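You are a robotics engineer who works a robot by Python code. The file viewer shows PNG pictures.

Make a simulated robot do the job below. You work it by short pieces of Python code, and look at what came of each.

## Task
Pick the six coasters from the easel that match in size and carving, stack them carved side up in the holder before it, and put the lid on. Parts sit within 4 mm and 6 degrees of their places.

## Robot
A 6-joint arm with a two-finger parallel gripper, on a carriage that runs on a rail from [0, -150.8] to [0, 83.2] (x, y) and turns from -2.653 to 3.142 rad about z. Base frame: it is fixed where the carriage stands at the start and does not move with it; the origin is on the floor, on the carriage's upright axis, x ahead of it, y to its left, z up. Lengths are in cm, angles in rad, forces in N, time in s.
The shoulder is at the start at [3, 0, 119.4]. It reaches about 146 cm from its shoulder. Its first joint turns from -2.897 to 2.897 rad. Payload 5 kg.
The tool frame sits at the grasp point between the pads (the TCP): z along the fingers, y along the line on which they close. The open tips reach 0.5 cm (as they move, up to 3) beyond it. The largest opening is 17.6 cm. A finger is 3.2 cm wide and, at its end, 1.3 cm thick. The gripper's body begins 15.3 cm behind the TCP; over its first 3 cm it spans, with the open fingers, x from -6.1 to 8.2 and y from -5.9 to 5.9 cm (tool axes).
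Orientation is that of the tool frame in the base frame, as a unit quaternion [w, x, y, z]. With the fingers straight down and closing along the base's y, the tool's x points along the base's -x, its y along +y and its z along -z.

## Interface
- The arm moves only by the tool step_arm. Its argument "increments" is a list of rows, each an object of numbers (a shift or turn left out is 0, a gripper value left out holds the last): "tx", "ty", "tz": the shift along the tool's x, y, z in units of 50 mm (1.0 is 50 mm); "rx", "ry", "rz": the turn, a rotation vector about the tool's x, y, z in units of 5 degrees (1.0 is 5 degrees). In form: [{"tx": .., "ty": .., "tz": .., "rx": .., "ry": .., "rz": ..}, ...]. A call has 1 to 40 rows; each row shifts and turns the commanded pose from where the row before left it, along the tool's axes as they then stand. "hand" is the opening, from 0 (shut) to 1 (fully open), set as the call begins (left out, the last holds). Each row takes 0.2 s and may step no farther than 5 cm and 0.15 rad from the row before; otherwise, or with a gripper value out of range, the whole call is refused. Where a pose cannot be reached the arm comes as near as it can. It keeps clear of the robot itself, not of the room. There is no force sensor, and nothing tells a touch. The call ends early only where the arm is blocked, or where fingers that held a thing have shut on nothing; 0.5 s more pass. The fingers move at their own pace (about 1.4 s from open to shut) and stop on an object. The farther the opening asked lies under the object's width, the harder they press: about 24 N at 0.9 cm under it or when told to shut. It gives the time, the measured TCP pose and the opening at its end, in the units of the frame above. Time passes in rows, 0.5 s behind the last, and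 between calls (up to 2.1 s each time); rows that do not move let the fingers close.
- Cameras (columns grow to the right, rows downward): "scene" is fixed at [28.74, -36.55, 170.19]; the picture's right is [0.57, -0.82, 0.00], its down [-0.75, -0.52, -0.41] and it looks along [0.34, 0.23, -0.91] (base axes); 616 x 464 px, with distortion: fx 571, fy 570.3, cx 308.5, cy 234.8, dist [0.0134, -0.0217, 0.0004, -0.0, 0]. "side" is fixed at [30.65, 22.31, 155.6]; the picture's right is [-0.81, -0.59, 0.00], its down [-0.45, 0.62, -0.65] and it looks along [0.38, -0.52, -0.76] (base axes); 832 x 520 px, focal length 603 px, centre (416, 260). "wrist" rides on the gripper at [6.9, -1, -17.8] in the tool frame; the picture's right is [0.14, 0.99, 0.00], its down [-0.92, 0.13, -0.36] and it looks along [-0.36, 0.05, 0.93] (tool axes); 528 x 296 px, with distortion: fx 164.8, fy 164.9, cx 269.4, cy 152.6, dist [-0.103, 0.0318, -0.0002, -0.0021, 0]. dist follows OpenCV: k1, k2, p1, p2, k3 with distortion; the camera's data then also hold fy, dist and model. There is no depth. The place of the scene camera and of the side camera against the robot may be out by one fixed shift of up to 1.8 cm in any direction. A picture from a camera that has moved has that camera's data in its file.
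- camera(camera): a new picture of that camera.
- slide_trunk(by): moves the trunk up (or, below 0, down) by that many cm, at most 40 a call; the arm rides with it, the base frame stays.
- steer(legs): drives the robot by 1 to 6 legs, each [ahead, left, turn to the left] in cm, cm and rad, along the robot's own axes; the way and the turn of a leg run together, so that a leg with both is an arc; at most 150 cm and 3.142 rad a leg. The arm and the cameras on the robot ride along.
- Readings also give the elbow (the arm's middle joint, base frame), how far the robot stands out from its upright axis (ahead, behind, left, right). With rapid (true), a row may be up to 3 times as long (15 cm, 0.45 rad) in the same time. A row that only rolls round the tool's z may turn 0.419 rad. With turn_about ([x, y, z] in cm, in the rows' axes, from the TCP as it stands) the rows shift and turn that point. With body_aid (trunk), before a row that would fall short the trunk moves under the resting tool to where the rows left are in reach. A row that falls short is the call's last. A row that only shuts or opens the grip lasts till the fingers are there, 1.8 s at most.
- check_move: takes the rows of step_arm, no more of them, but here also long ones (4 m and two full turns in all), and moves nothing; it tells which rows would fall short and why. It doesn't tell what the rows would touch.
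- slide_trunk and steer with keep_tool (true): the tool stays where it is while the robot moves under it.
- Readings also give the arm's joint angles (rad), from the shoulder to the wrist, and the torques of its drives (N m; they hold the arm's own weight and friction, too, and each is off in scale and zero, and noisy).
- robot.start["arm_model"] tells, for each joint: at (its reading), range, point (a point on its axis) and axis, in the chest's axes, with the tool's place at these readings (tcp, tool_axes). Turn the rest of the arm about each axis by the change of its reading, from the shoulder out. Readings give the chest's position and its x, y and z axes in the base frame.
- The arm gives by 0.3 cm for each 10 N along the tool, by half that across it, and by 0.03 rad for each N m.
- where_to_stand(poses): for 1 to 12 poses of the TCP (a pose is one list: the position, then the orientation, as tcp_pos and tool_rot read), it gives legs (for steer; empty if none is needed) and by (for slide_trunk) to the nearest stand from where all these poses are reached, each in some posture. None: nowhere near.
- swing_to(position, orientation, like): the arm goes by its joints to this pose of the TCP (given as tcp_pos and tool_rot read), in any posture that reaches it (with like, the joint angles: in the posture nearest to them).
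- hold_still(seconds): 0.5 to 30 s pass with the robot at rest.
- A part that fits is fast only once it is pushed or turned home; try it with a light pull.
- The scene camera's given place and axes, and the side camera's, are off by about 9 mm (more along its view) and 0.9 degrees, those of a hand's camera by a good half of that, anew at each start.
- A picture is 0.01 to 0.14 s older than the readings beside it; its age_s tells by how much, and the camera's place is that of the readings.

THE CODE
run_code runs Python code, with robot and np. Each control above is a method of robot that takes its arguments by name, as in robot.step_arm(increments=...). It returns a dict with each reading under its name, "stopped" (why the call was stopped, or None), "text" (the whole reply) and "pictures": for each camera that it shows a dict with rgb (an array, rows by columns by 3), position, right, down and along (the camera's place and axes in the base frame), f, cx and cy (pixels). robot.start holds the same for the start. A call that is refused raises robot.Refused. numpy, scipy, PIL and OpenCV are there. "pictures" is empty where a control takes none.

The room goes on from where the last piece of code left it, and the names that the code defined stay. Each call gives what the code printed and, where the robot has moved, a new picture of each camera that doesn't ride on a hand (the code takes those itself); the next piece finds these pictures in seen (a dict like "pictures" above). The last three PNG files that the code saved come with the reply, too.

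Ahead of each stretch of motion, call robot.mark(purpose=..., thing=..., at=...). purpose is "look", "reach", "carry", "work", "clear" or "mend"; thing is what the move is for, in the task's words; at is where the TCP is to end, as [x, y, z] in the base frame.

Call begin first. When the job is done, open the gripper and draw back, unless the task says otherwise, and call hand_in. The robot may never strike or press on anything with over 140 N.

Request:
begin()

```text
The code runs in /workdir/runs/start0.
t: 0.0
tcp_pos: [72.64, -20.86, 107.31]
tool_rot: [0.001, 0.0, 1.0, 0.0]
width: 17.6
joint angles: [0.291, 0.552, 0.0, 1.854, 0.0, 0.737, -0.291]
joint torques: [-0.65, -57.07, -1.38, -12.69, -0.01, 0.02, -0.34]
elbow: [39.22, -11.15, 172.62]
trunk travel left (down, up): [-16.1, 18.9]
robot x, y, heading: [0.07, -0.02, -0.002]
stands out: [79.4, 24.7, 106.2, 173.8]
chest position: [0.14, 0.05, 119.56]
chest axes: [[1.0, 0.0, 0.0], [0.0, 1.0, 0.0], [0.0, 0.0, 1.0]]
at 0 s; pictures: scene, side
```

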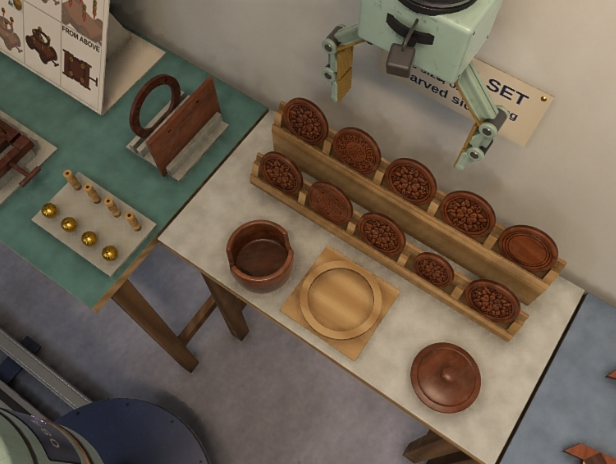

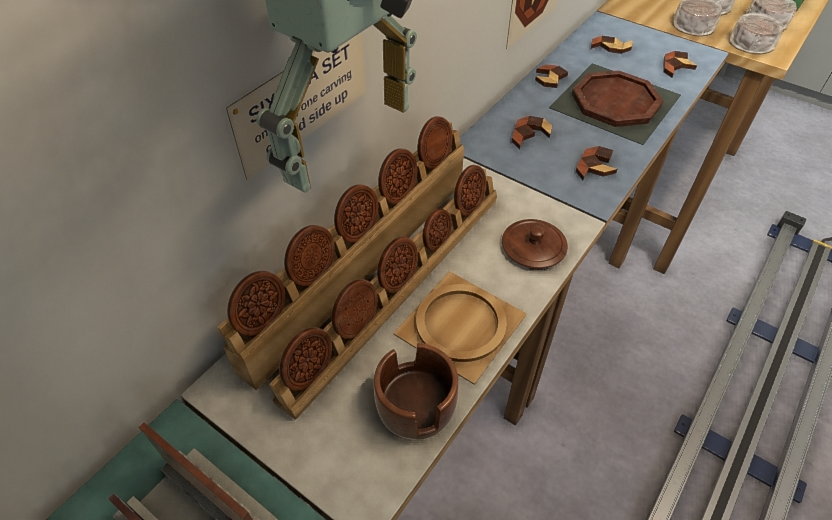

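```python
from PIL import Image
import cv2, json
S=robot.start
print(S.keys())
for k,v in S.items():
    if k not in('pictures','text'): print(k,v)
for n,p in S['pictures'].items():
    print(n,{k:v for k,v in p.items() if k!='rgb'})
def save(p,name,box=None,s=1):
    im=Image.fromarray(p['rgb'] if isinstance(p,dict) else p)
    if box: im=im.crop(box)
    if s!=1: im=im.resize((int(im.width*s),int(im.height*s)),Image.BICUBIC)
    im.save(name)
save(S['pictures']['scene'],'a.png',(210,80,590,430),3.5)
save(S['pictures']['side'],'b.png',(200,100,600,460),3.5)
w=robot.camera(camera='wrist')
print(w['text']); 
p=w['pictures']['wrist'];print({k:v for k,v in p.items() if k!='rgb'})
save(p,'c.png',None,2.5)
```

```text
dict_keys(['stopped', 'text', 't', 'tcp_pos', 'tool_rot', 'width', 'joint angles', 'joint torques', 'elbow', 'trunk travel left (down, up)', 'robot x, y, heading', 'stands out', 'chest position', 'chest axes', 'pictures', 'arm_model'])
stopped None
t 0.0
tcp_pos [72.64, -20.86, 107.31]
tool_rot [0.001, 0.0, 1.0, 0.0]
width 17.6
joint angles [0.291, 0.552, 0.0, 1.854, 0.0, 0.737, -0.291]
joint torques [-0.65, -57.07, -1.38, -12.69, -0.01, 0.02, -0.34]
elbow [39.22, -11.15, 172.62]
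trunk travel left (down, up) [-16.1, 18.9]
robot x, y, heading [0.07, -0.02, -0.002]
stands out [79.4, 24.7, 106.2, 173.8]
chest position [0.14, 0.05, 119.56]
chest axes [[1.0, 0.0, 0.0], [0.0, 1.0, 0.0], [0.0, 0.0, 1.0]]
arm_model {'at': [0.29182, 0.55152, 0.0, 1.85424, 0.0, 0.73583, -0.29182], 'range': [[-2.86234, 2.86234], [-1.46608, 2.05949], [0.0, 0.0], [0.03491, 2.56563], [-2.86234, 2.86234], [-2.00713, 2.00713], [-3.00197, 3.00197]], 'point': [[3.0, 0.0, -17.8], [3.0, 0.0, 0.0], [12.78, -2.94, 16.6], [39.27, -10.9, 52.97], [52.15, -14.76, 44.83], [72.71, -20.94, 21.12], [72.71, -20.94, 14.12]], 'axis': [[0.0, 0.0, -1.0], [0.2877, 0.9577, 0.0], [0.0, 0.0, 0.0], [0.2877, 0.9577, 0.0], [0.6428, -0.1931, -0.7413], [0.2877, 0.9577, 0.0], [0.0, 0.0, -1.0]], 'slides': [False, False, False, False, False, False, False], 'tcp': [72.71, -20.94, -12.18], 'tool_axes': [[-1.0, -0.0001, 0.0], [-0.0001, 1.0, 0.0], [0.0, 0.0, -1.0]]}
scene {'position': array([ 28.74, -36.55, 170.19]), 'right': array([ 0.5686, -0.8226,  0.    ]), 'down': array([-0.7502, -0.5186, -0.4102]), 'along': array([ 0.3374,  0.2333, -0.912 ]), 'f': 571.0, 'cx': 308.5, 'cy': 234.8, 'fy': 570.3, 'dist': array([ 0.0134, -0.0217,  0.0004, -0.    ,  0.    ]), 'model': 'radial', 'age_s': 0.034}
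wrist {'position': array([ 65.87, -21.9 , 124.96]), 'right': array([-1.379e-01,  9.905e-01,  3.000e-04]), 'down': array([0.9227, 0.1284, 0.3636]), 'along': array([ 0.36  ,  0.0504, -0.9315]), 'f': 164.8, 'cx': 269.4, 'cy': 152.6, 'fy': 164.9, 'dist': array([-0.103 ,  0.0318, -0.0002, -0.0021,  0.    ]), 'model': 'radial', 'age_s': 0.039}
side {'position': array([ 30.65,  22.31, 155.6 ]), 'right': array([-0.8095, -0.5871,  0.    ]), 'down': array([-0.4472,  0.6166, -0.648 ]), 'along': array([ 0.3804, -0.5245, -0.7617]), 'f': 602.8, 'cx': 416.0, 'cy': 260.0, 'age_s': 0.033}
taken
{'position': array([ 65.87, -21.9 , 124.96]), 'right': array([-1.379e-01,  9.905e-01,  3.000e-04]), 'down': array([0.9227, 0.1284, 0.3636]), 'along': array([ 0.36  ,  0.0504, -0.9315]), 'f': 164.8, 'cx': 269.4, 'cy': 152.6, 'fy': 164.9, 'dist': array([-0.103 ,  0.0318, -0.0002, -0.0021,  0.    ]), 'model': 'radial', 'age_s': 0.039}
at 0 s; pictures: a.png, b.png, c.png
```

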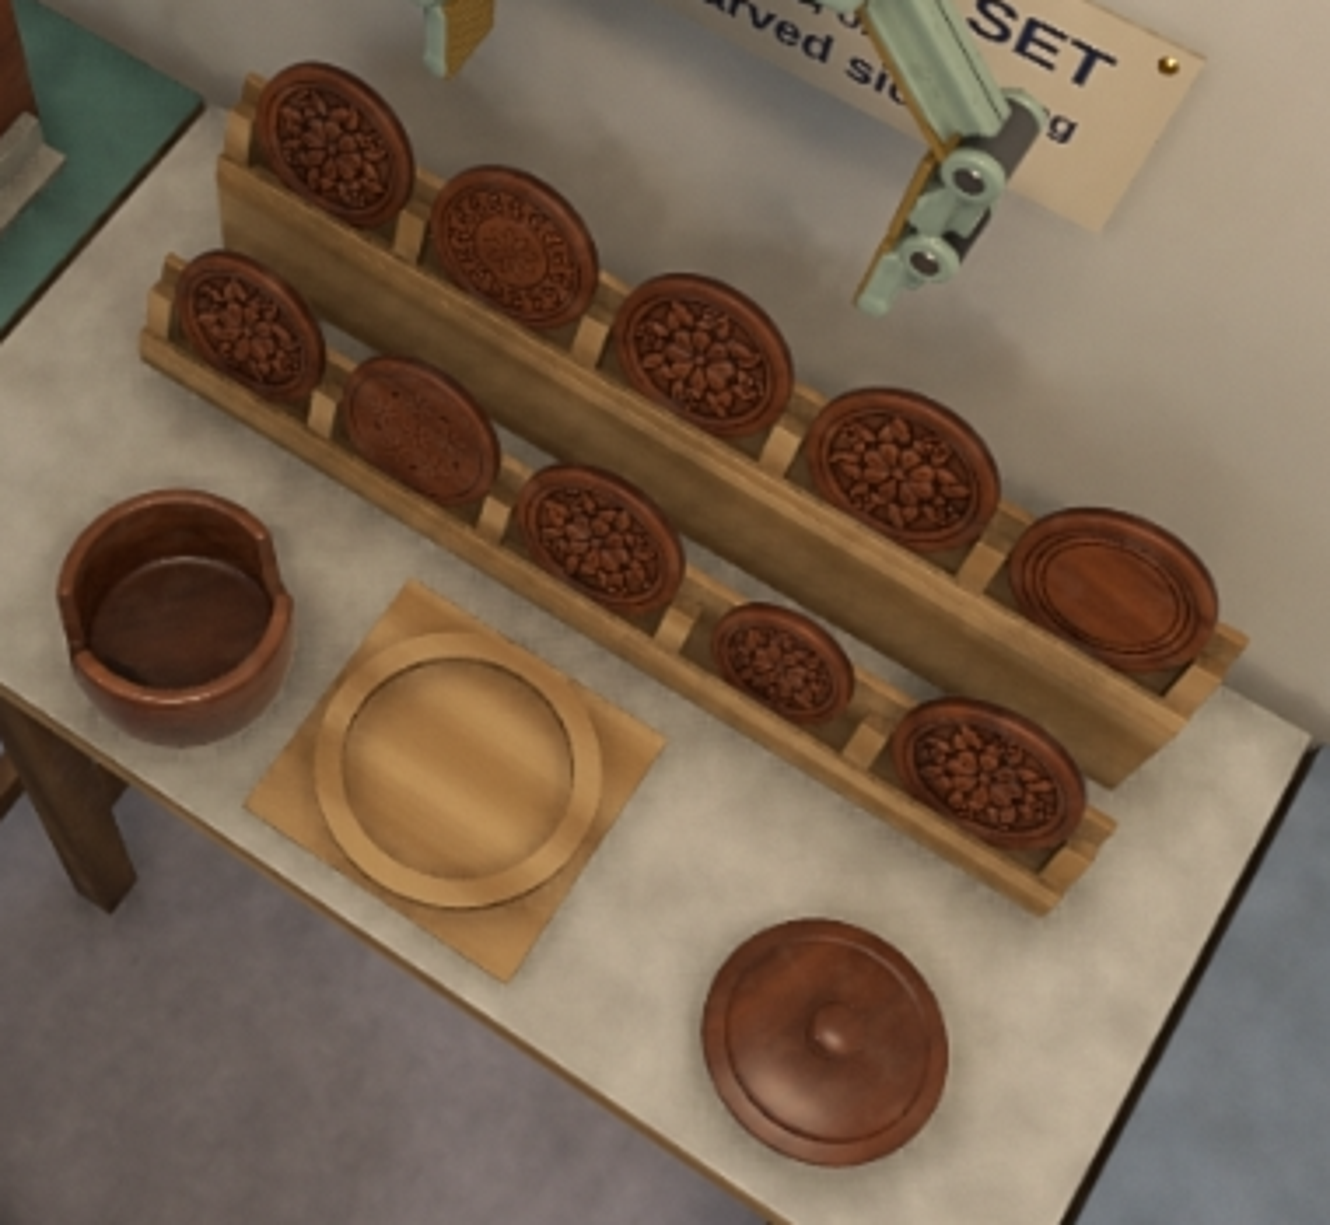

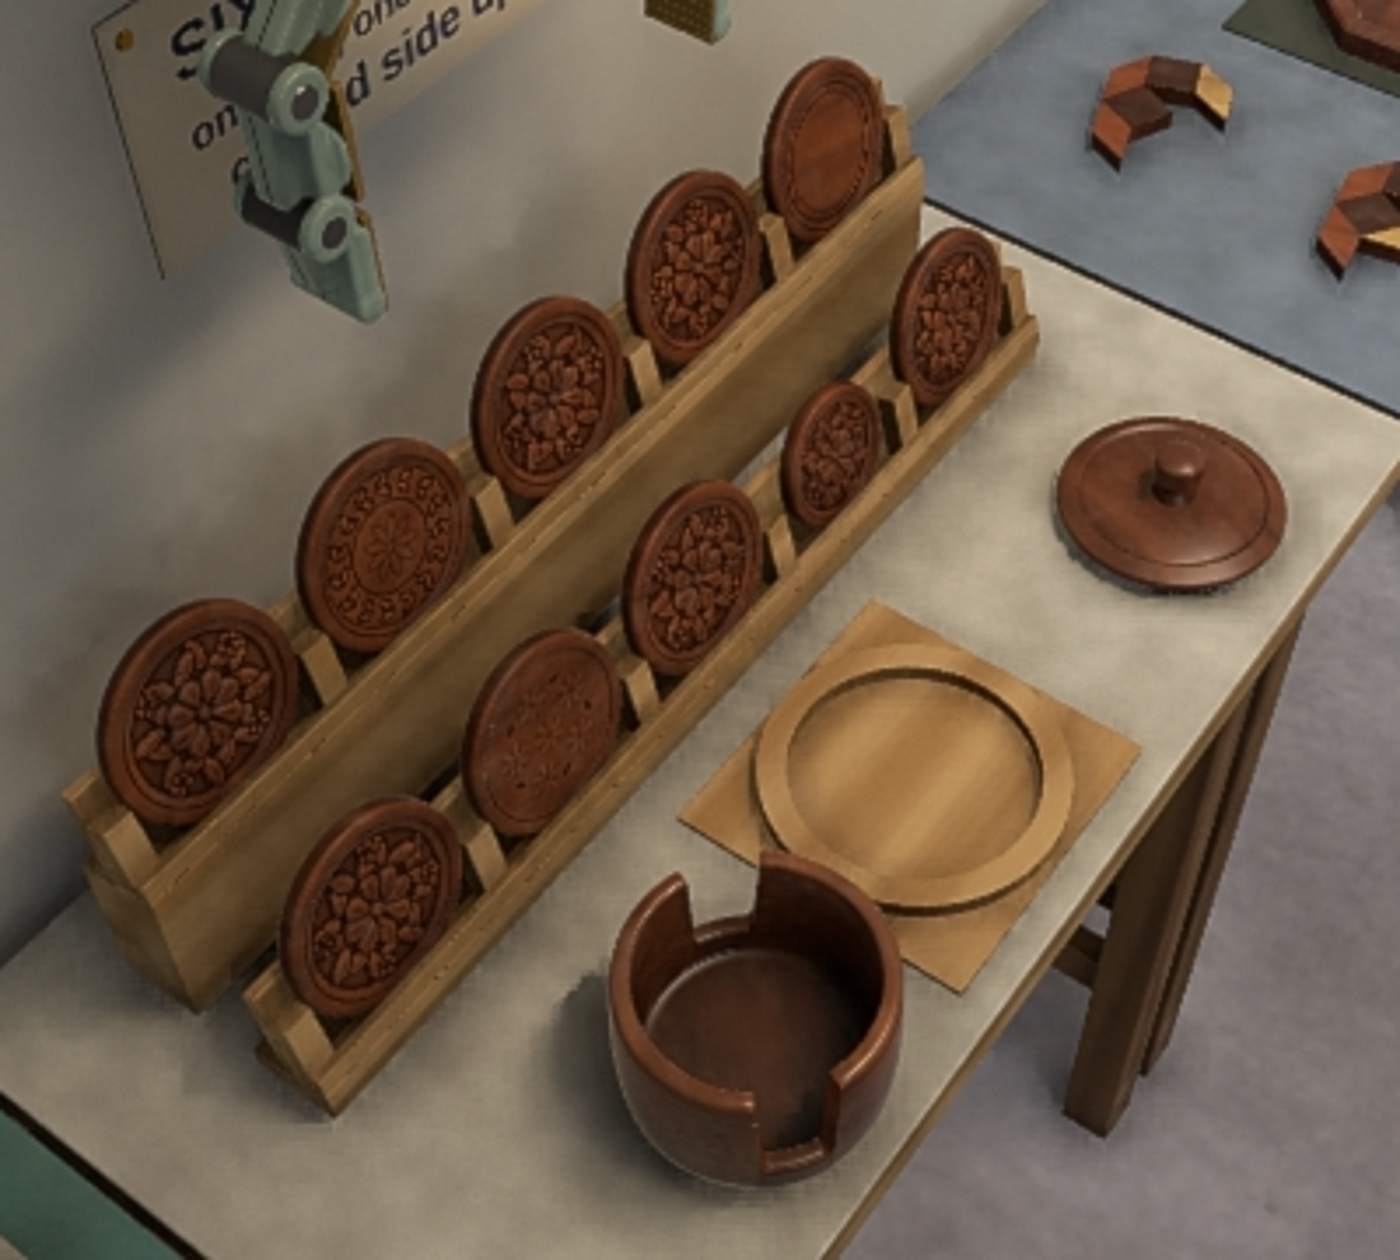

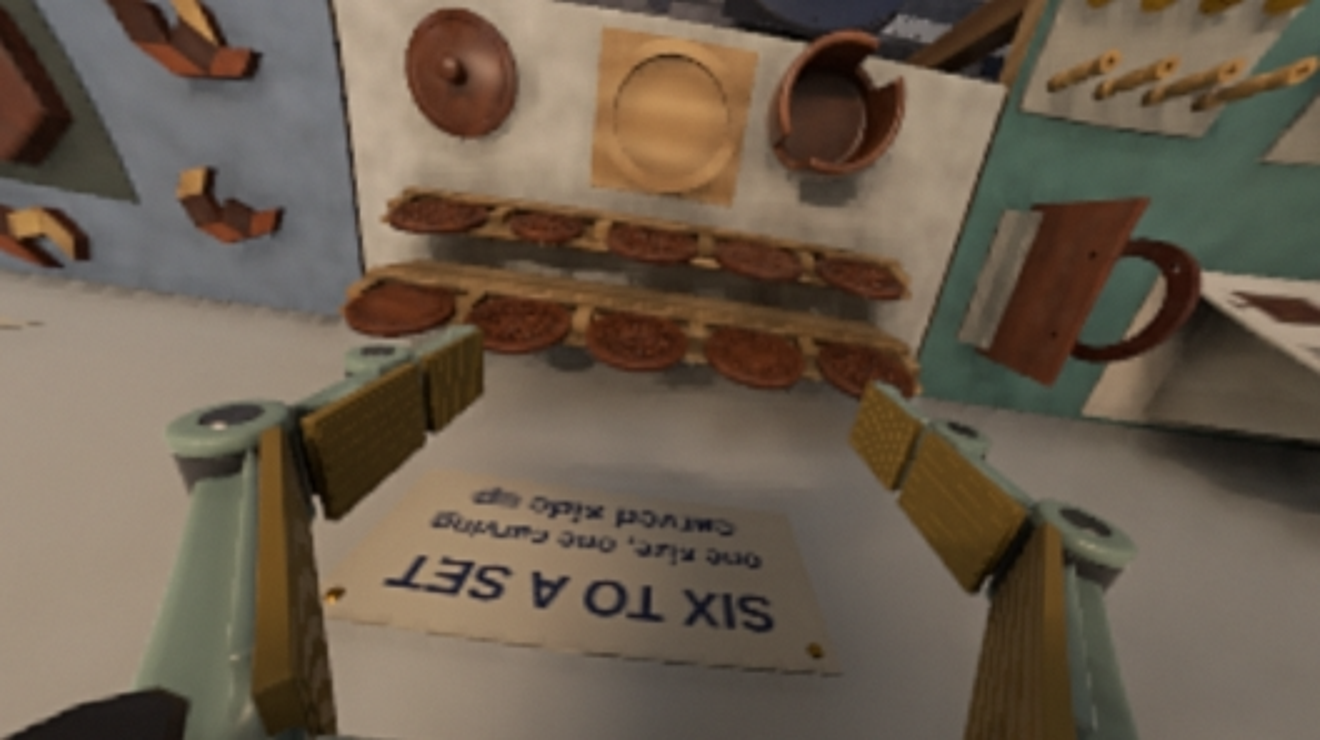

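```python
from scipy.spatial.transform import Rotation as Rot
from scipy.optimize import least_squares
P0={k:dict(v) for k,v in S['pictures'].items()}
def Kof(p): return np.array([[p['f'],0,p['cx']],[0,p.get('fy',p['f']),p['cy']],[0,0,1.]])
def Dof(p): return np.array(p.get('dist',np.zeros(5)),float)
def Rof(p):
    R=np.array([p['right'],p['down'],p['along']],float)
    u,s,vt=np.linalg.svd(R); return u@vt
def proj(p,X):
    X=np.atleast_2d(np.array(X,float))
    Xc=(X-p['position'])@Rof(p).T
    x=Xc[:,0]/Xc[:,2]; y=Xc[:,1]/Xc[:,2]
    k1,k2,p1,p2,k3=Dof(p); r2=x*x+y*y
    d=1+k1*r2+k2*r2*r2+k3*r2**3
    xd=x*d+2*p1*x*y+p2*(r2+2*x*x); yd=y*d+p1*(r2+2*y*y)+2*p2*x*y
    return np.c_[p['f']*xd+p['cx'],p.get('fy',p['f'])*yd+p['cy']]
def ray(p,uv):
    uv=np.array(uv,float).reshape(-1,1,2)
    n=cv2.undistortPointsIter(uv,Kof(p),Dof(p),None,None,(3,100,1e-9)).reshape(-1,2)
    d=np.c_[n,np.ones(len(n))]@Rof(p)
    return d/np.linalg.norm(d,axis=1)[:,None]
def tri(obs):
    A=np.zeros((3,3));b=np.zeros(3)
    for p,uv in obs:
        d=ray(p,uv)[0];M=np.eye(3)-np.outer(d,d);A+=M;b+=M@p['position']
    X=np.linalg.solve(A,b)
    return X,[np.round(proj(p,X)[0]-uv,1) for p,uv in obs]
def onz(p,uv,z):
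    d=ray(p,uv); t=(z-p['position'][2])/d[:,2]; return p['position']+d*t[:,None]
sc,sd,wr=P0['scene'],P0['side'],P0['wrist']
A=lambda x,y:(210+x/3.5-.5,80+y/3.5-.5)
B=lambda x,y:(200+x/3.5-.5,100+y/3.5-.5)
C=lambda x,y:(x/2.5-.5,y/2.5-.5)
pts={'plate_FL':(A(408,580),B(680,820),C(731,207)),'plate_FR':(A(665,740),B(875,601),C(591,185)),
'plate_NR':(A(508,982),B(1141,748),C(603,28)),'plate_NL':(A(245,805),B(960,993),C(758,52)),
'knob':(A(830,1028),B(1180,460),C(450,69)),
'T1':(A(335,147),B(203,713),C(865,370)),'T3':(A(702,360),B(552,400),C(636,340)),'T4':(A(902,472),B(700,266),C(520,322)),
'B1':(A(250,328),B(375,912),C(860,276)),'B3':(A(600,542),B(697,578),C(652,243)),'B5':(A(988,776),B(950,318),C(437,213))}
for k,(a,b,c) in pts.items():
    X,e=tri([(sc,a),(sd,b)]); X2,e2=tri([(sc,a),(sd,b),(wr,c)])
    print(k,X.round(1),e,X2.round(1),e2)
def zoom(p,box,s,name,marks=None,step=10,gain=1.0,curves=None):
    rgb=p['rgb'] if isinstance(p,dict) else p
    x0,y0,x1,y1=box
    im=np.array(Image.fromarray(rgb).crop(box).resize(((x1-x0)*s,(y1-y0)*s),Image.BICUBIC))
    if gain!=1: im=(255*(im/255.)**(1/gain)).astype(np.uint8)
    im=im.copy()
    if step:
      for x in range((x0//step+1)*step,x1,step):
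        X=int((x-x0+.5)*s); cv2.line(im,(X,0),(X,8),(255,255,0),1); cv2.putText(im,str(x),(X-12,20),0,.38,(255,255,0),1)
      for y in range((y0//step+1)*step,y1,step):
        Y=int((y-y0+.5)*s); cv2.line(im,(0,Y),(8,Y),(255,255,0),1); cv2.putText(im,str(y),(10,Y+4),0,.38,(255,255,0),1)
    if marks is not None:
        for u,v in marks: cv2.circle(im,(int((u-x0+.5)*s),int((v-y0+.5)*s)),2,(0,255,0),-1)
    if curves is not None:
        for c in curves:
            for u,v in c: cv2.circle(im,(int((u-x0+.5)*s),int((v-y0+.5)*s)),1,(0,255,255),-1)
    if name: Image.fromarray(im).save(name)
    return im
zoom(sc,(215,205,315,305),11,'a.png',gain=1.4)
zoom(sd,(360,335,470,445),10,'b.png',gain=1.4)
zoom(wr,(295,0,375,80),12,'c.png',gain=1.4)
```

```text
plate_FL [ 62.9 -16.8  78.7] [array([ 0.6, -1.1]), array([1.1, 0.9])] [ 63.1 -16.6  78.6] [array([ 0.2, -2.1]), array([-0.3,  1.4]), array([-1.1, -1.1])]
plate_FR [ 62.8 -31.6  79.1] [array([ 0.5, -0.9]), array([0.8, 0.6])] [ 63.  -31.4  78.9] [array([-0.2, -1.8]), array([-0.6,  1.8]), array([-1.7, -1. ])]
plate_NR [ 48.7 -31.7  78.9] [array([ 0.2, -0.4]), array([0.4, 0.3])] [ 48.8 -31.5  78.7] [array([-0.8, -1.3]), array([-0.8,  1.5]), array([-1.9, -1. ])]
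plate_NL [ 48.8 -16.9  78.5] [array([ 0.3, -0.4]), array([0.5, 0.3])] [ 48.8 -16.6  78.8] [array([-1.3, -1.8]), array([-0.4,  0.9]), array([-1.9, -0.7])]
knob [ 54.2 -44.4  83. ] [array([ 0.8, -1.4]), array([1.2, 0.8])] [ 54.6 -44.5  82.2] [array([ 1.1, -2. ]), array([-1.2,  3.1]), array([-2.5, -2.1])]
T1 [75.3 -3.8 90.7] [array([ 0.7, -1.7]), array([1.8, 1.5])] [75.2 -3.7 91. ] [array([-0.2, -2.9]), array([1.1, 1. ]), array([-1.1, -1. ])]
T3 [ 75.1 -24.3  91. ] [array([ 0.8, -1.8]), array([1.6, 1.4])] [ 75.3 -24.2  90.9] [array([ 0.8, -2.9]), array([-0.1,  1.7]), array([-1.2, -1.6])]
T4 [ 74.8 -34.5  91.5] [array([ 0.7, -1.4]), array([1.2, 1. ])] [ 75.1 -34.3  91.2] [array([-0.1, -2.5]), array([-0.8,  2.3]), array([-2.5, -1.2])]
B1 [67.9 -3.7 83.8] [array([ 0.5, -0.9]), array([1. , 0.8])] [67.7 -3.6 84.3] [array([-1.1, -2.4]), array([0.3, 0.5]), array([-1.6, -0.8])]
B3 [ 67.6 -24.3  84.4] [array([ 0.6, -1.2]), array([1.1, 0.9])] [ 67.7 -24.1  84.4] [array([-0.1, -2.2]), array([-0.2,  1.6]), array([-1.5, -1. ])]
B5 [ 67.4 -44.6  84.7] [array([ 0.5, -0.9]), array([0.8, 0.6])] [ 67.5 -44.6  84.5] [array([ 0. , -1.2]), array([0. , 1.5]), array([-1.3, -0.3])]
at 0 s; pictures: a.png, b.png, c.png
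```

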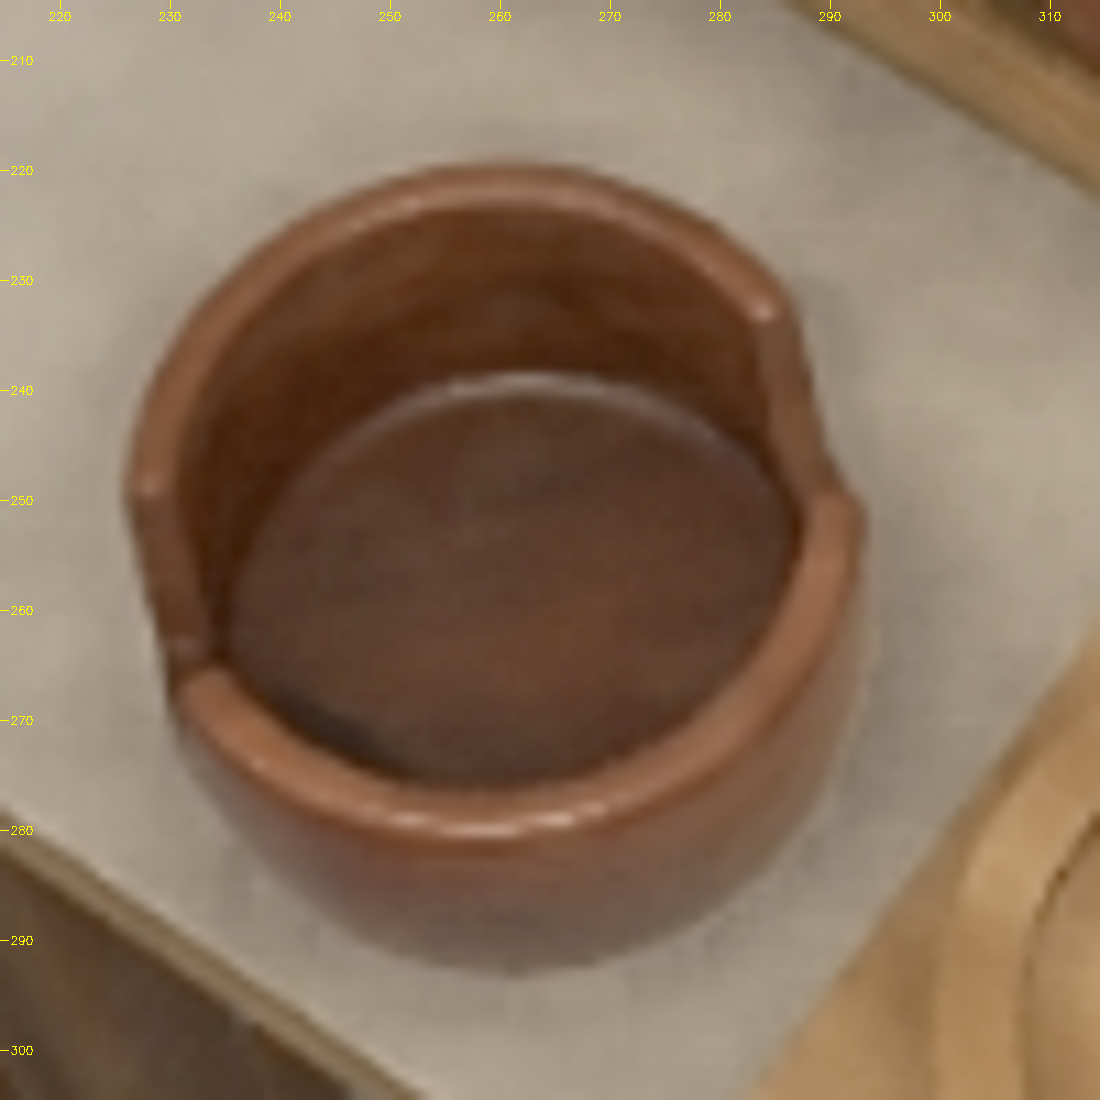

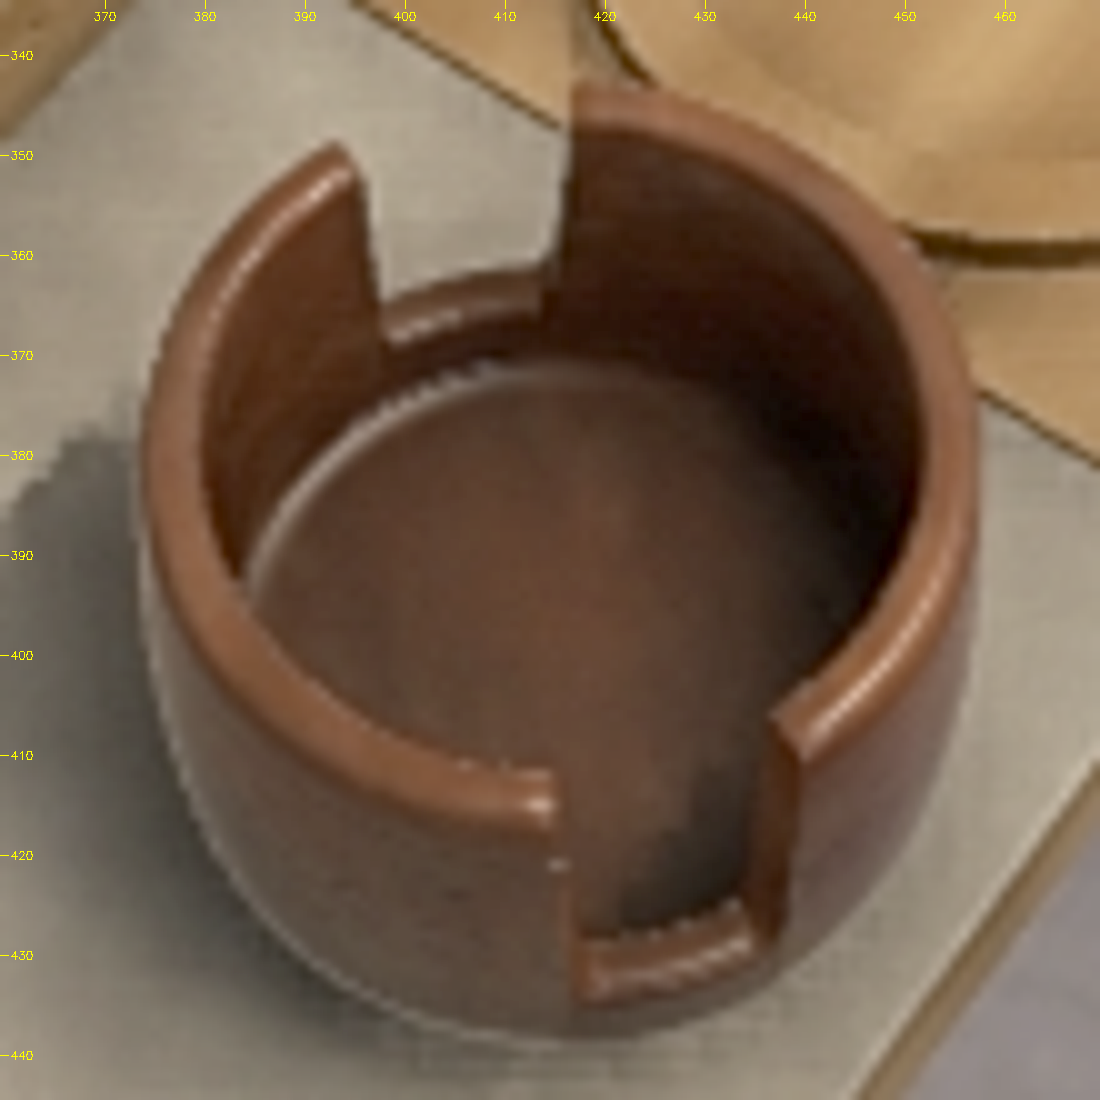

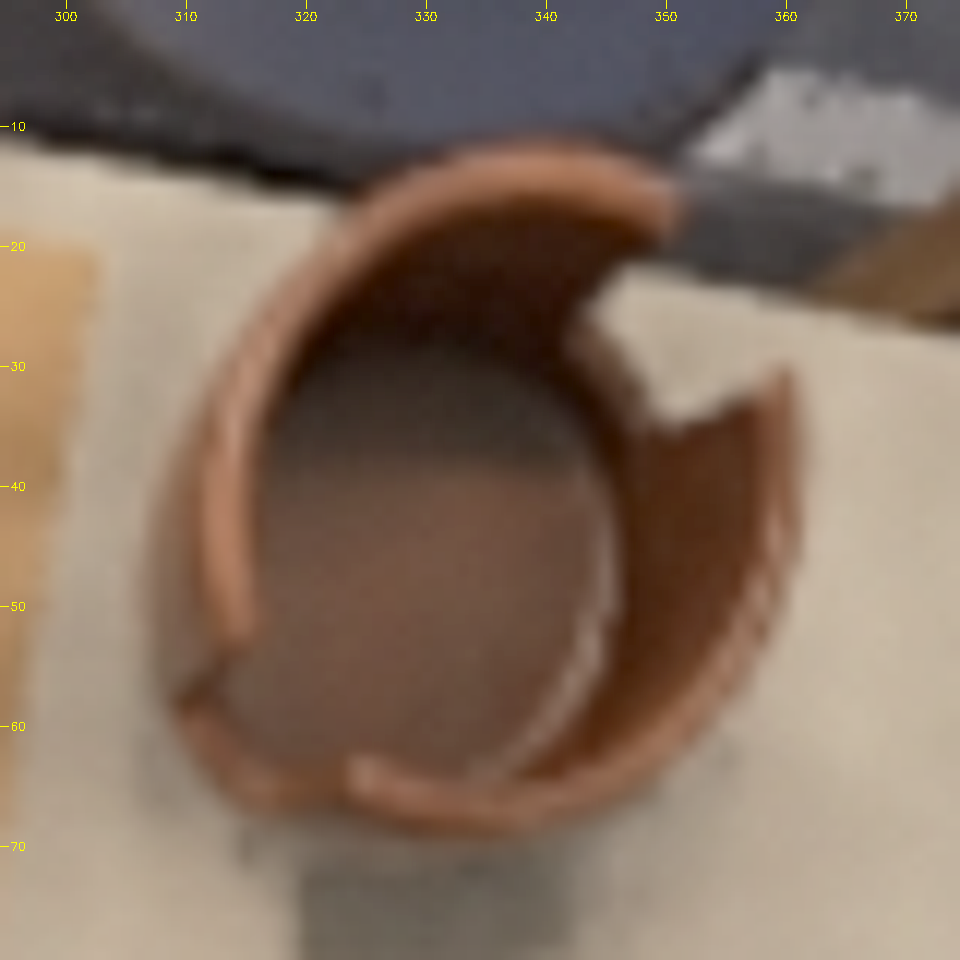

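```python
a=zoom(sc,(312,10,372,110),9,None,gain=1.3); b=zoom(sc,(448,75,518,175),9,None,gain=1.3)
Image.fromarray(np.hstack([a,b])).save('a.png')
a=zoom(sd,(252,100,322,200),9,None,gain=1.4); b=zoom(sd,(365,18,435,118),9,None,gain=1.4)
Image.fromarray(np.hstack([a,b])).save('b.png')
a=zoom(wr,(100,120,200,220),7,None,gain=1.4); b=zoom(wr,(330,140,430,240),7,None,gain=1.4)
Image.fromarray(np.hstack([a,b])).save('c.png')
```

```text
at 0 s; pictures: a.png, b.png, c.png
```

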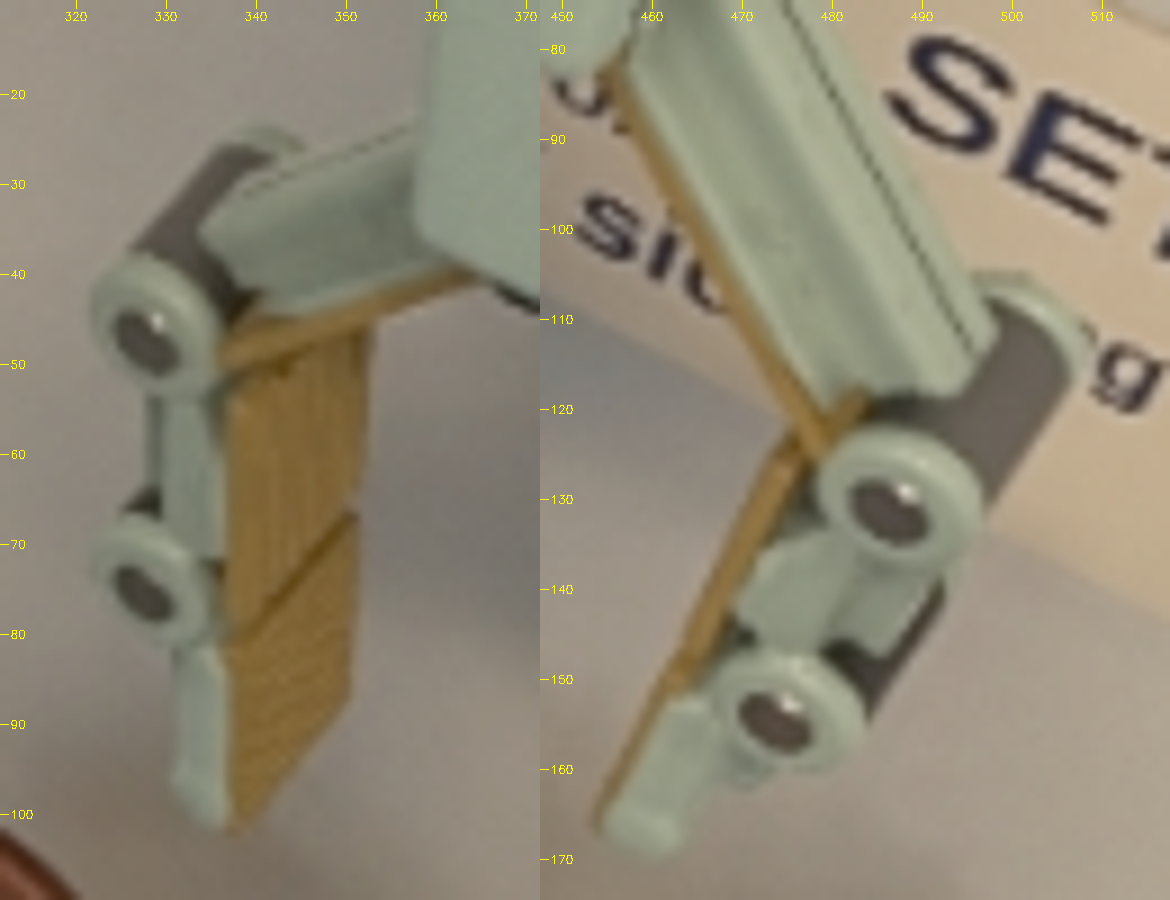

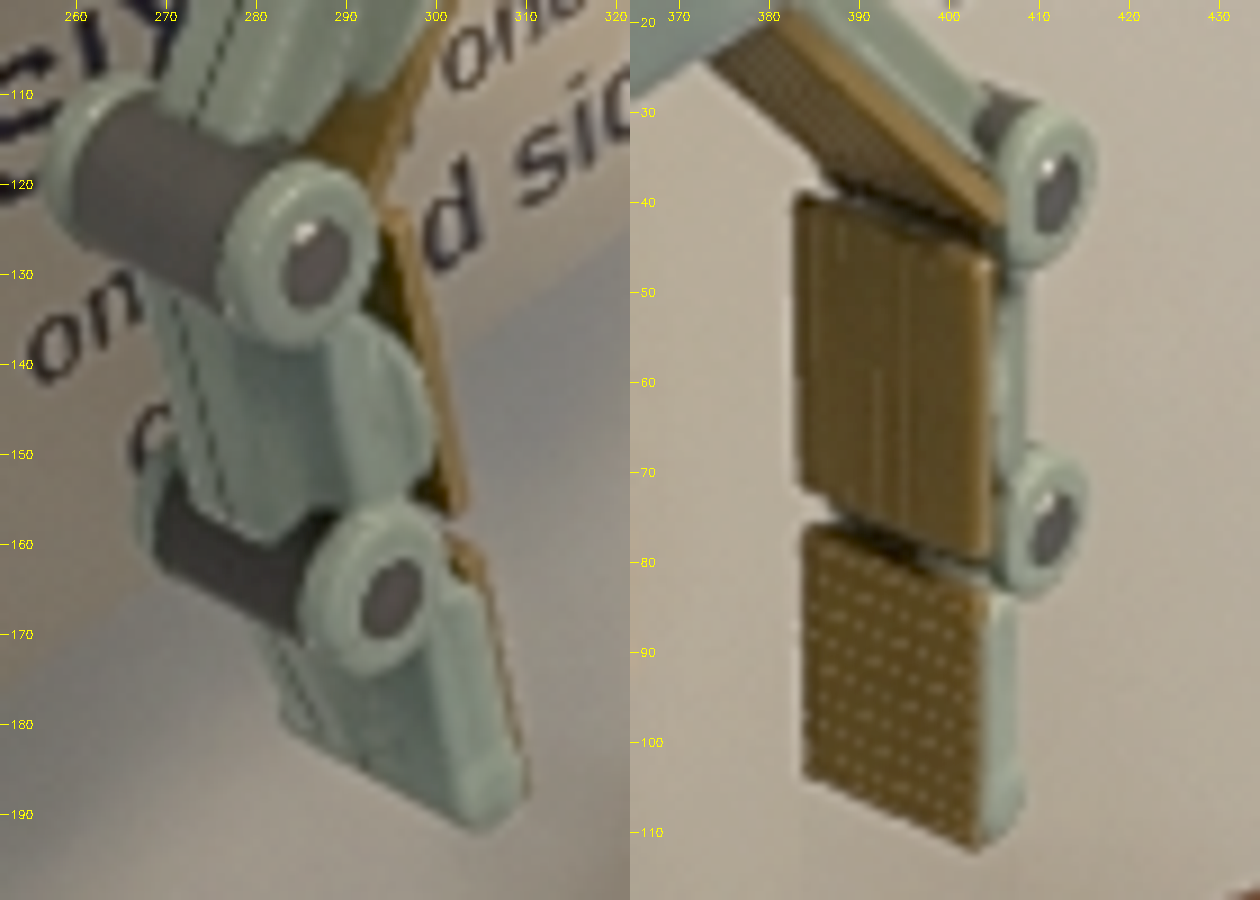

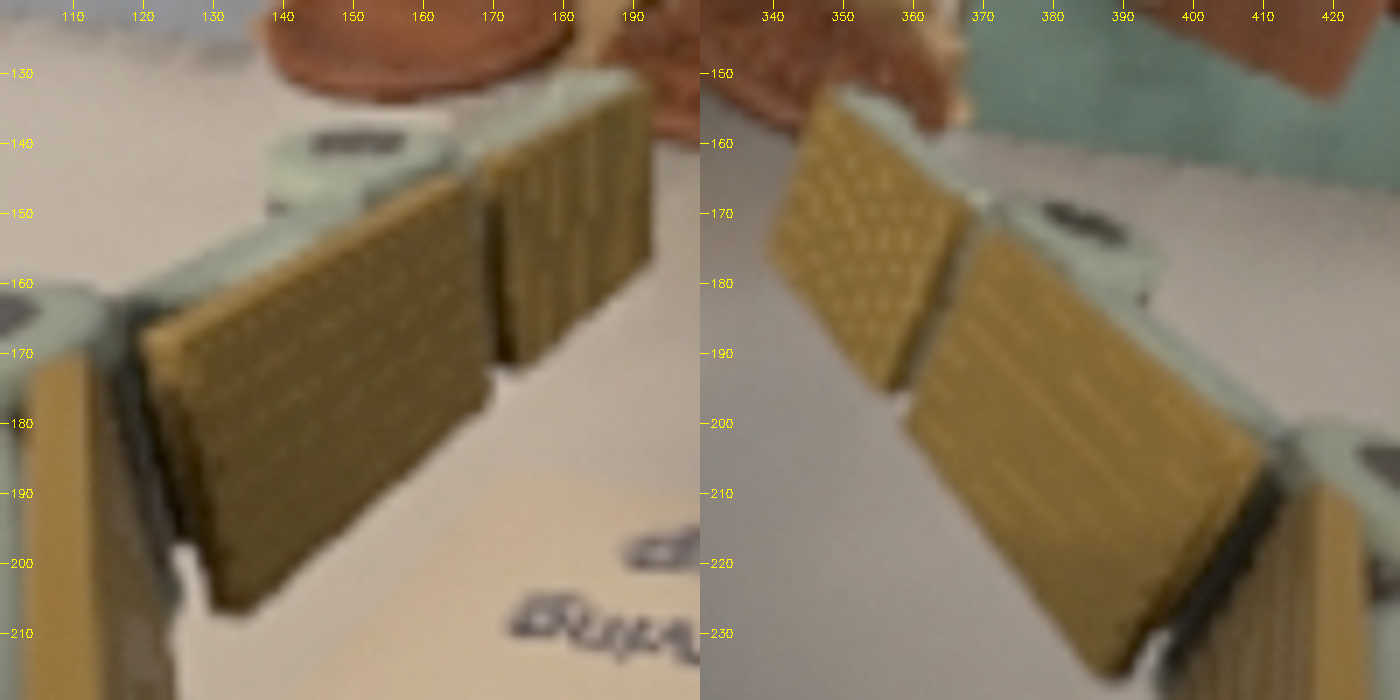

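```python
def tiles(items,name,half=10,s=12,cols=5,gain=1.3):
    T=[]
    for lab,p,uv in items:
        rgb=p['rgb'];u,v=int(round(uv[0])),int(round(uv[1]))
        im=zoom(rgb,(u-half,v-half,u+half+1,v+half+1),s,None,marks=[uv],step=5,gain=gain)
        cv2.putText(im,lab,(40,im.shape[0]-8),0,.5,(255,255,255),1); T.append(im)
    while len(T)%cols: T.append(np.zeros_like(T[0]))
    Image.fromarray(np.vstack([np.hstack(T[i:i+cols]) for i in range(0,len(T),cols)])).save(name)
cand={'plate_FL':pts['plate_FL'],'plate_FR':pts['plate_FR'],'plate_NR':pts['plate_NR'],'plate_NL':pts['plate_NL'],
'tab_FL':((269,110),(181,397),C(913,393))}
it=[]
for j,p in enumerate((sc,sd,wr)):
    for k,v in cand.items(): it.append((k,p,v[j]))
tiles(it,'a.png')
zoom(sc,(0,0,616,464),2,'b.png',step=20,gain=1.2)
zoom(wr,(0,0,528,296),3,'c.png',step=20,gain=1.2)
```

```text
at 0 s; pictures: a.png, b.png, c.png
```

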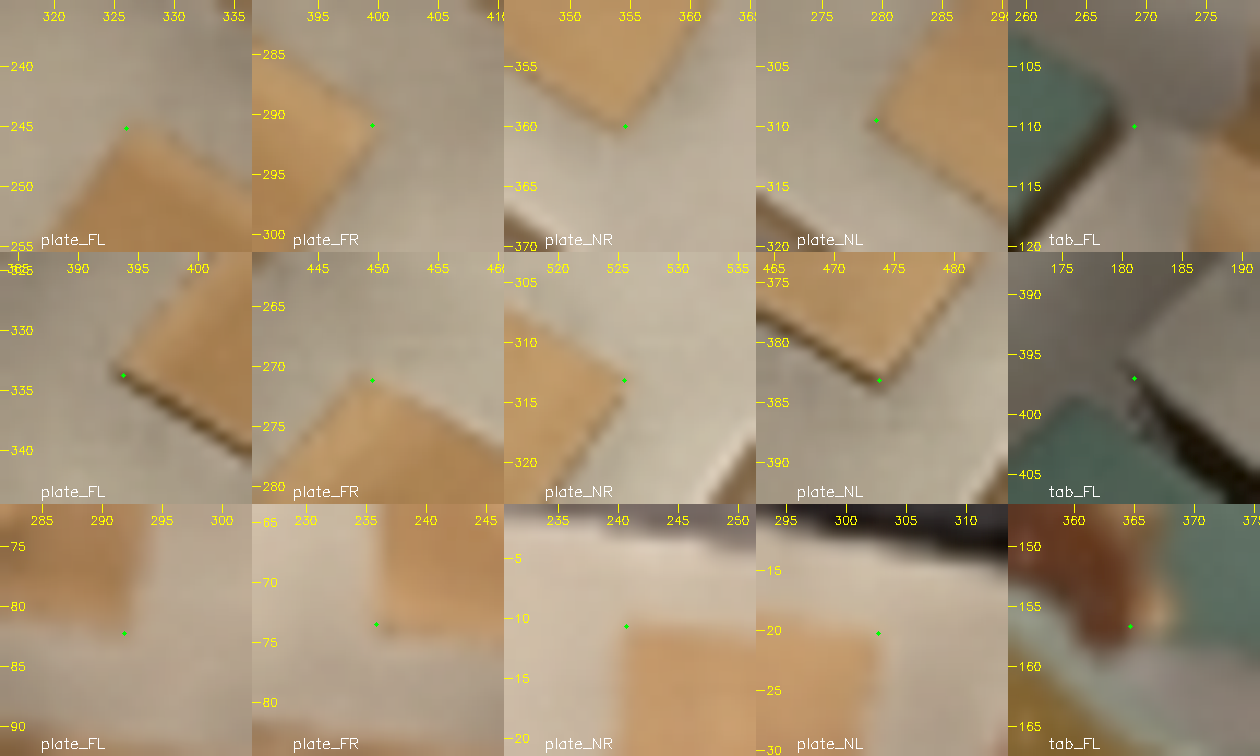

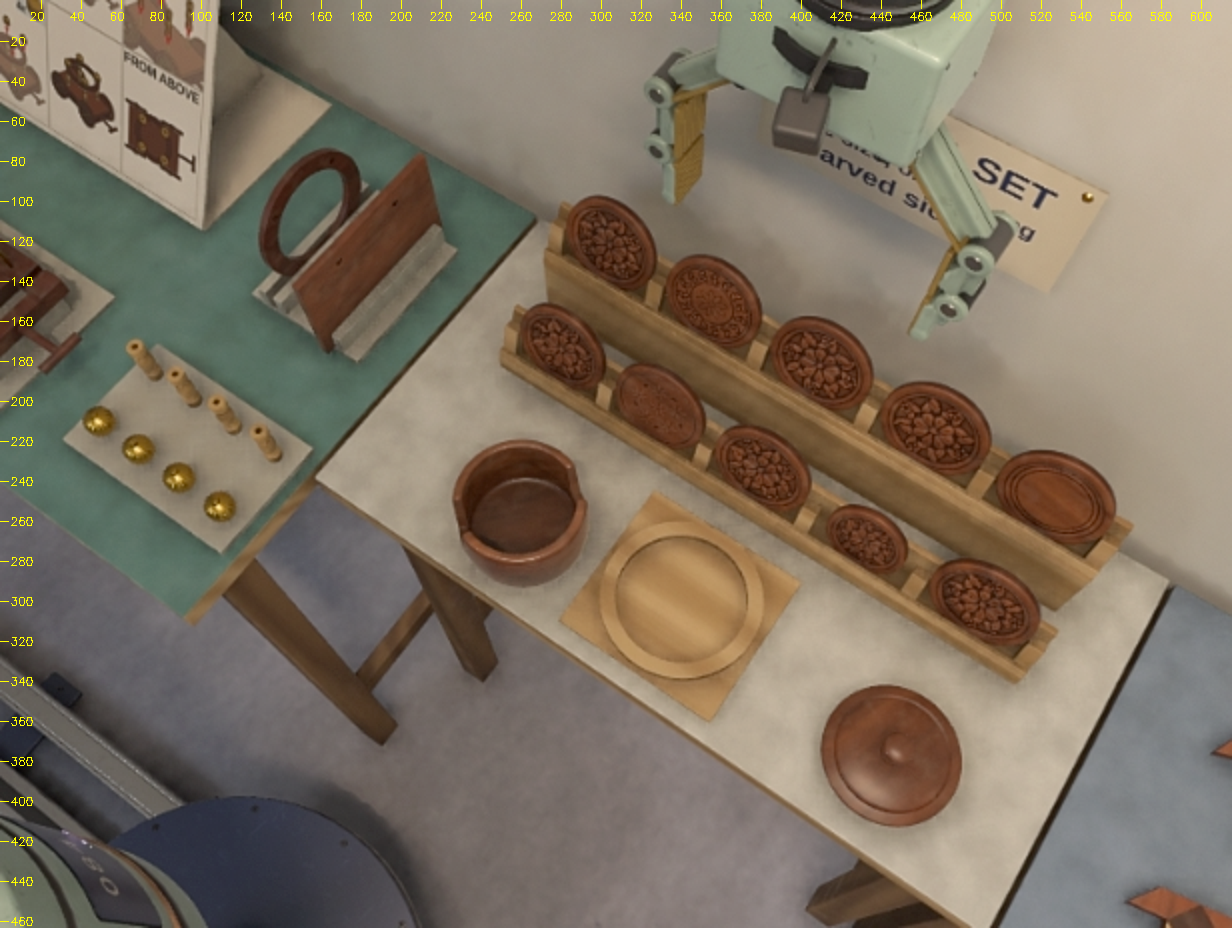

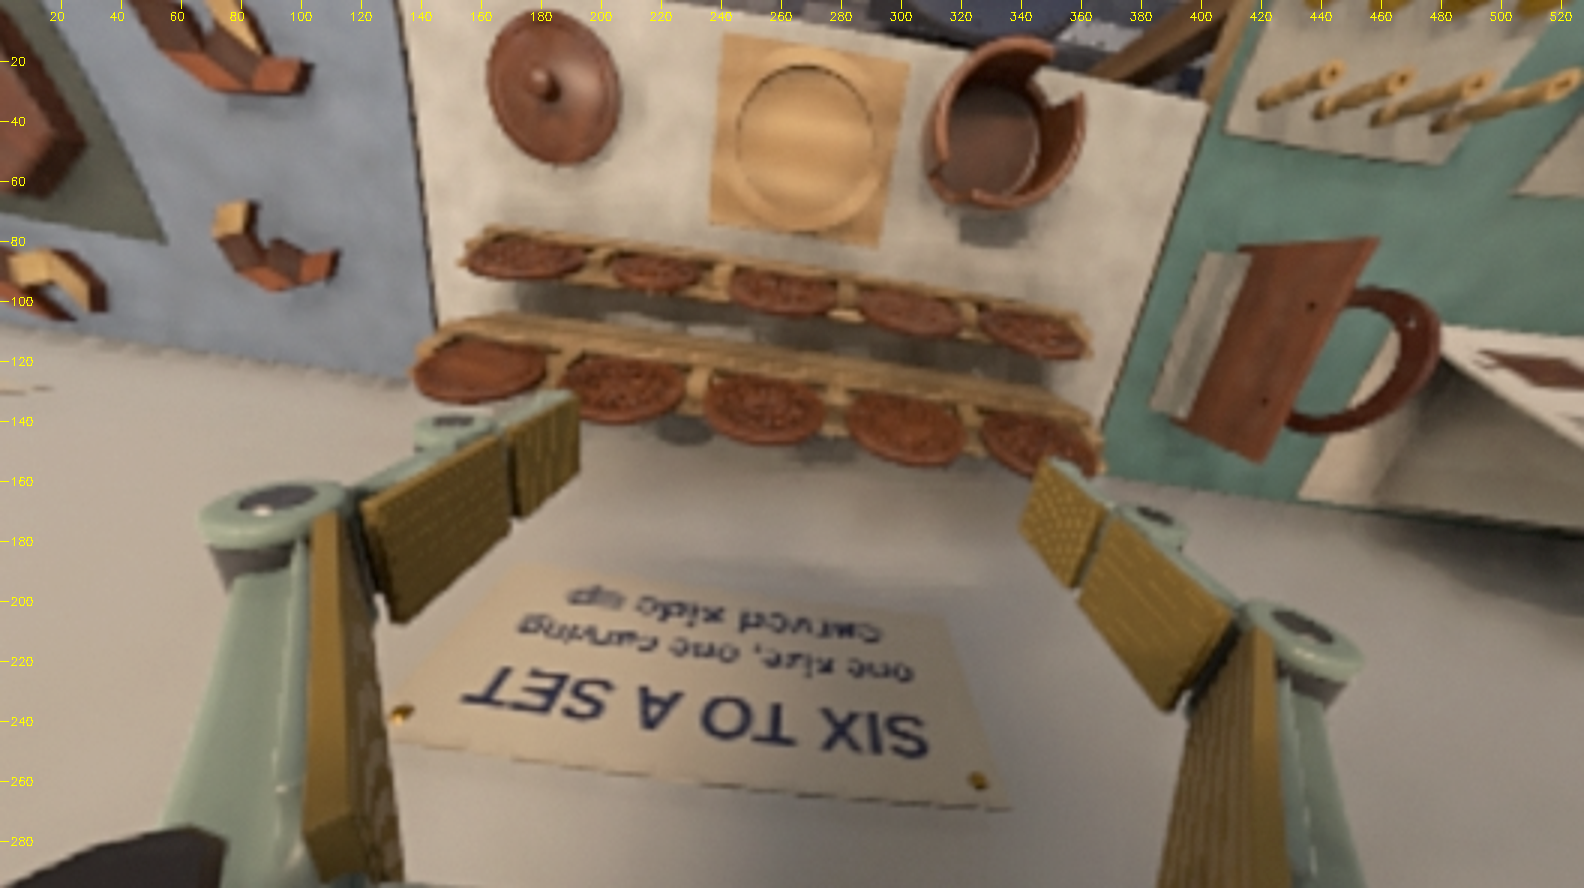

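```python
it=[('tabNL',sc,(158.3,239)),('tabNL',wr,(402,33.5)),('tabFR',sc,(584,290.5)),('tabFR',sd,(463.5,157)),('tabNR',sd,(607,222)),
('pinR',sc,(543.5,98.3)),('pinR',wr,(133.5,237.5)),('pinL',sd,(235,111)),('pinL',wr,(326,259.7)),('sTL',sd,(226,107)),('sTL',wr,(337,268.5)),
('sBL',sd,(246,179)),('sBL',wr,(316,206.5)),('sBR',sc,(524.5,145.5)),('sBR',wr,(171,187)),('mat',sd,(549,110)),('mat',wr,(55,80.5)),('knob',sc,pts['knob'][0]),('knob',sd,pts['knob'][1]),('knob',wr,pts['knob'][2])]
tiles(it,'a.png')
zoom(sd,(205,255,385,430),7,'b.png',gain=1.5)
zoom(sc,(425,180,580,350),7,'c.png',gain=1.4)
```

```text
at 0 s; pictures: a.png, b.png, c.png
```

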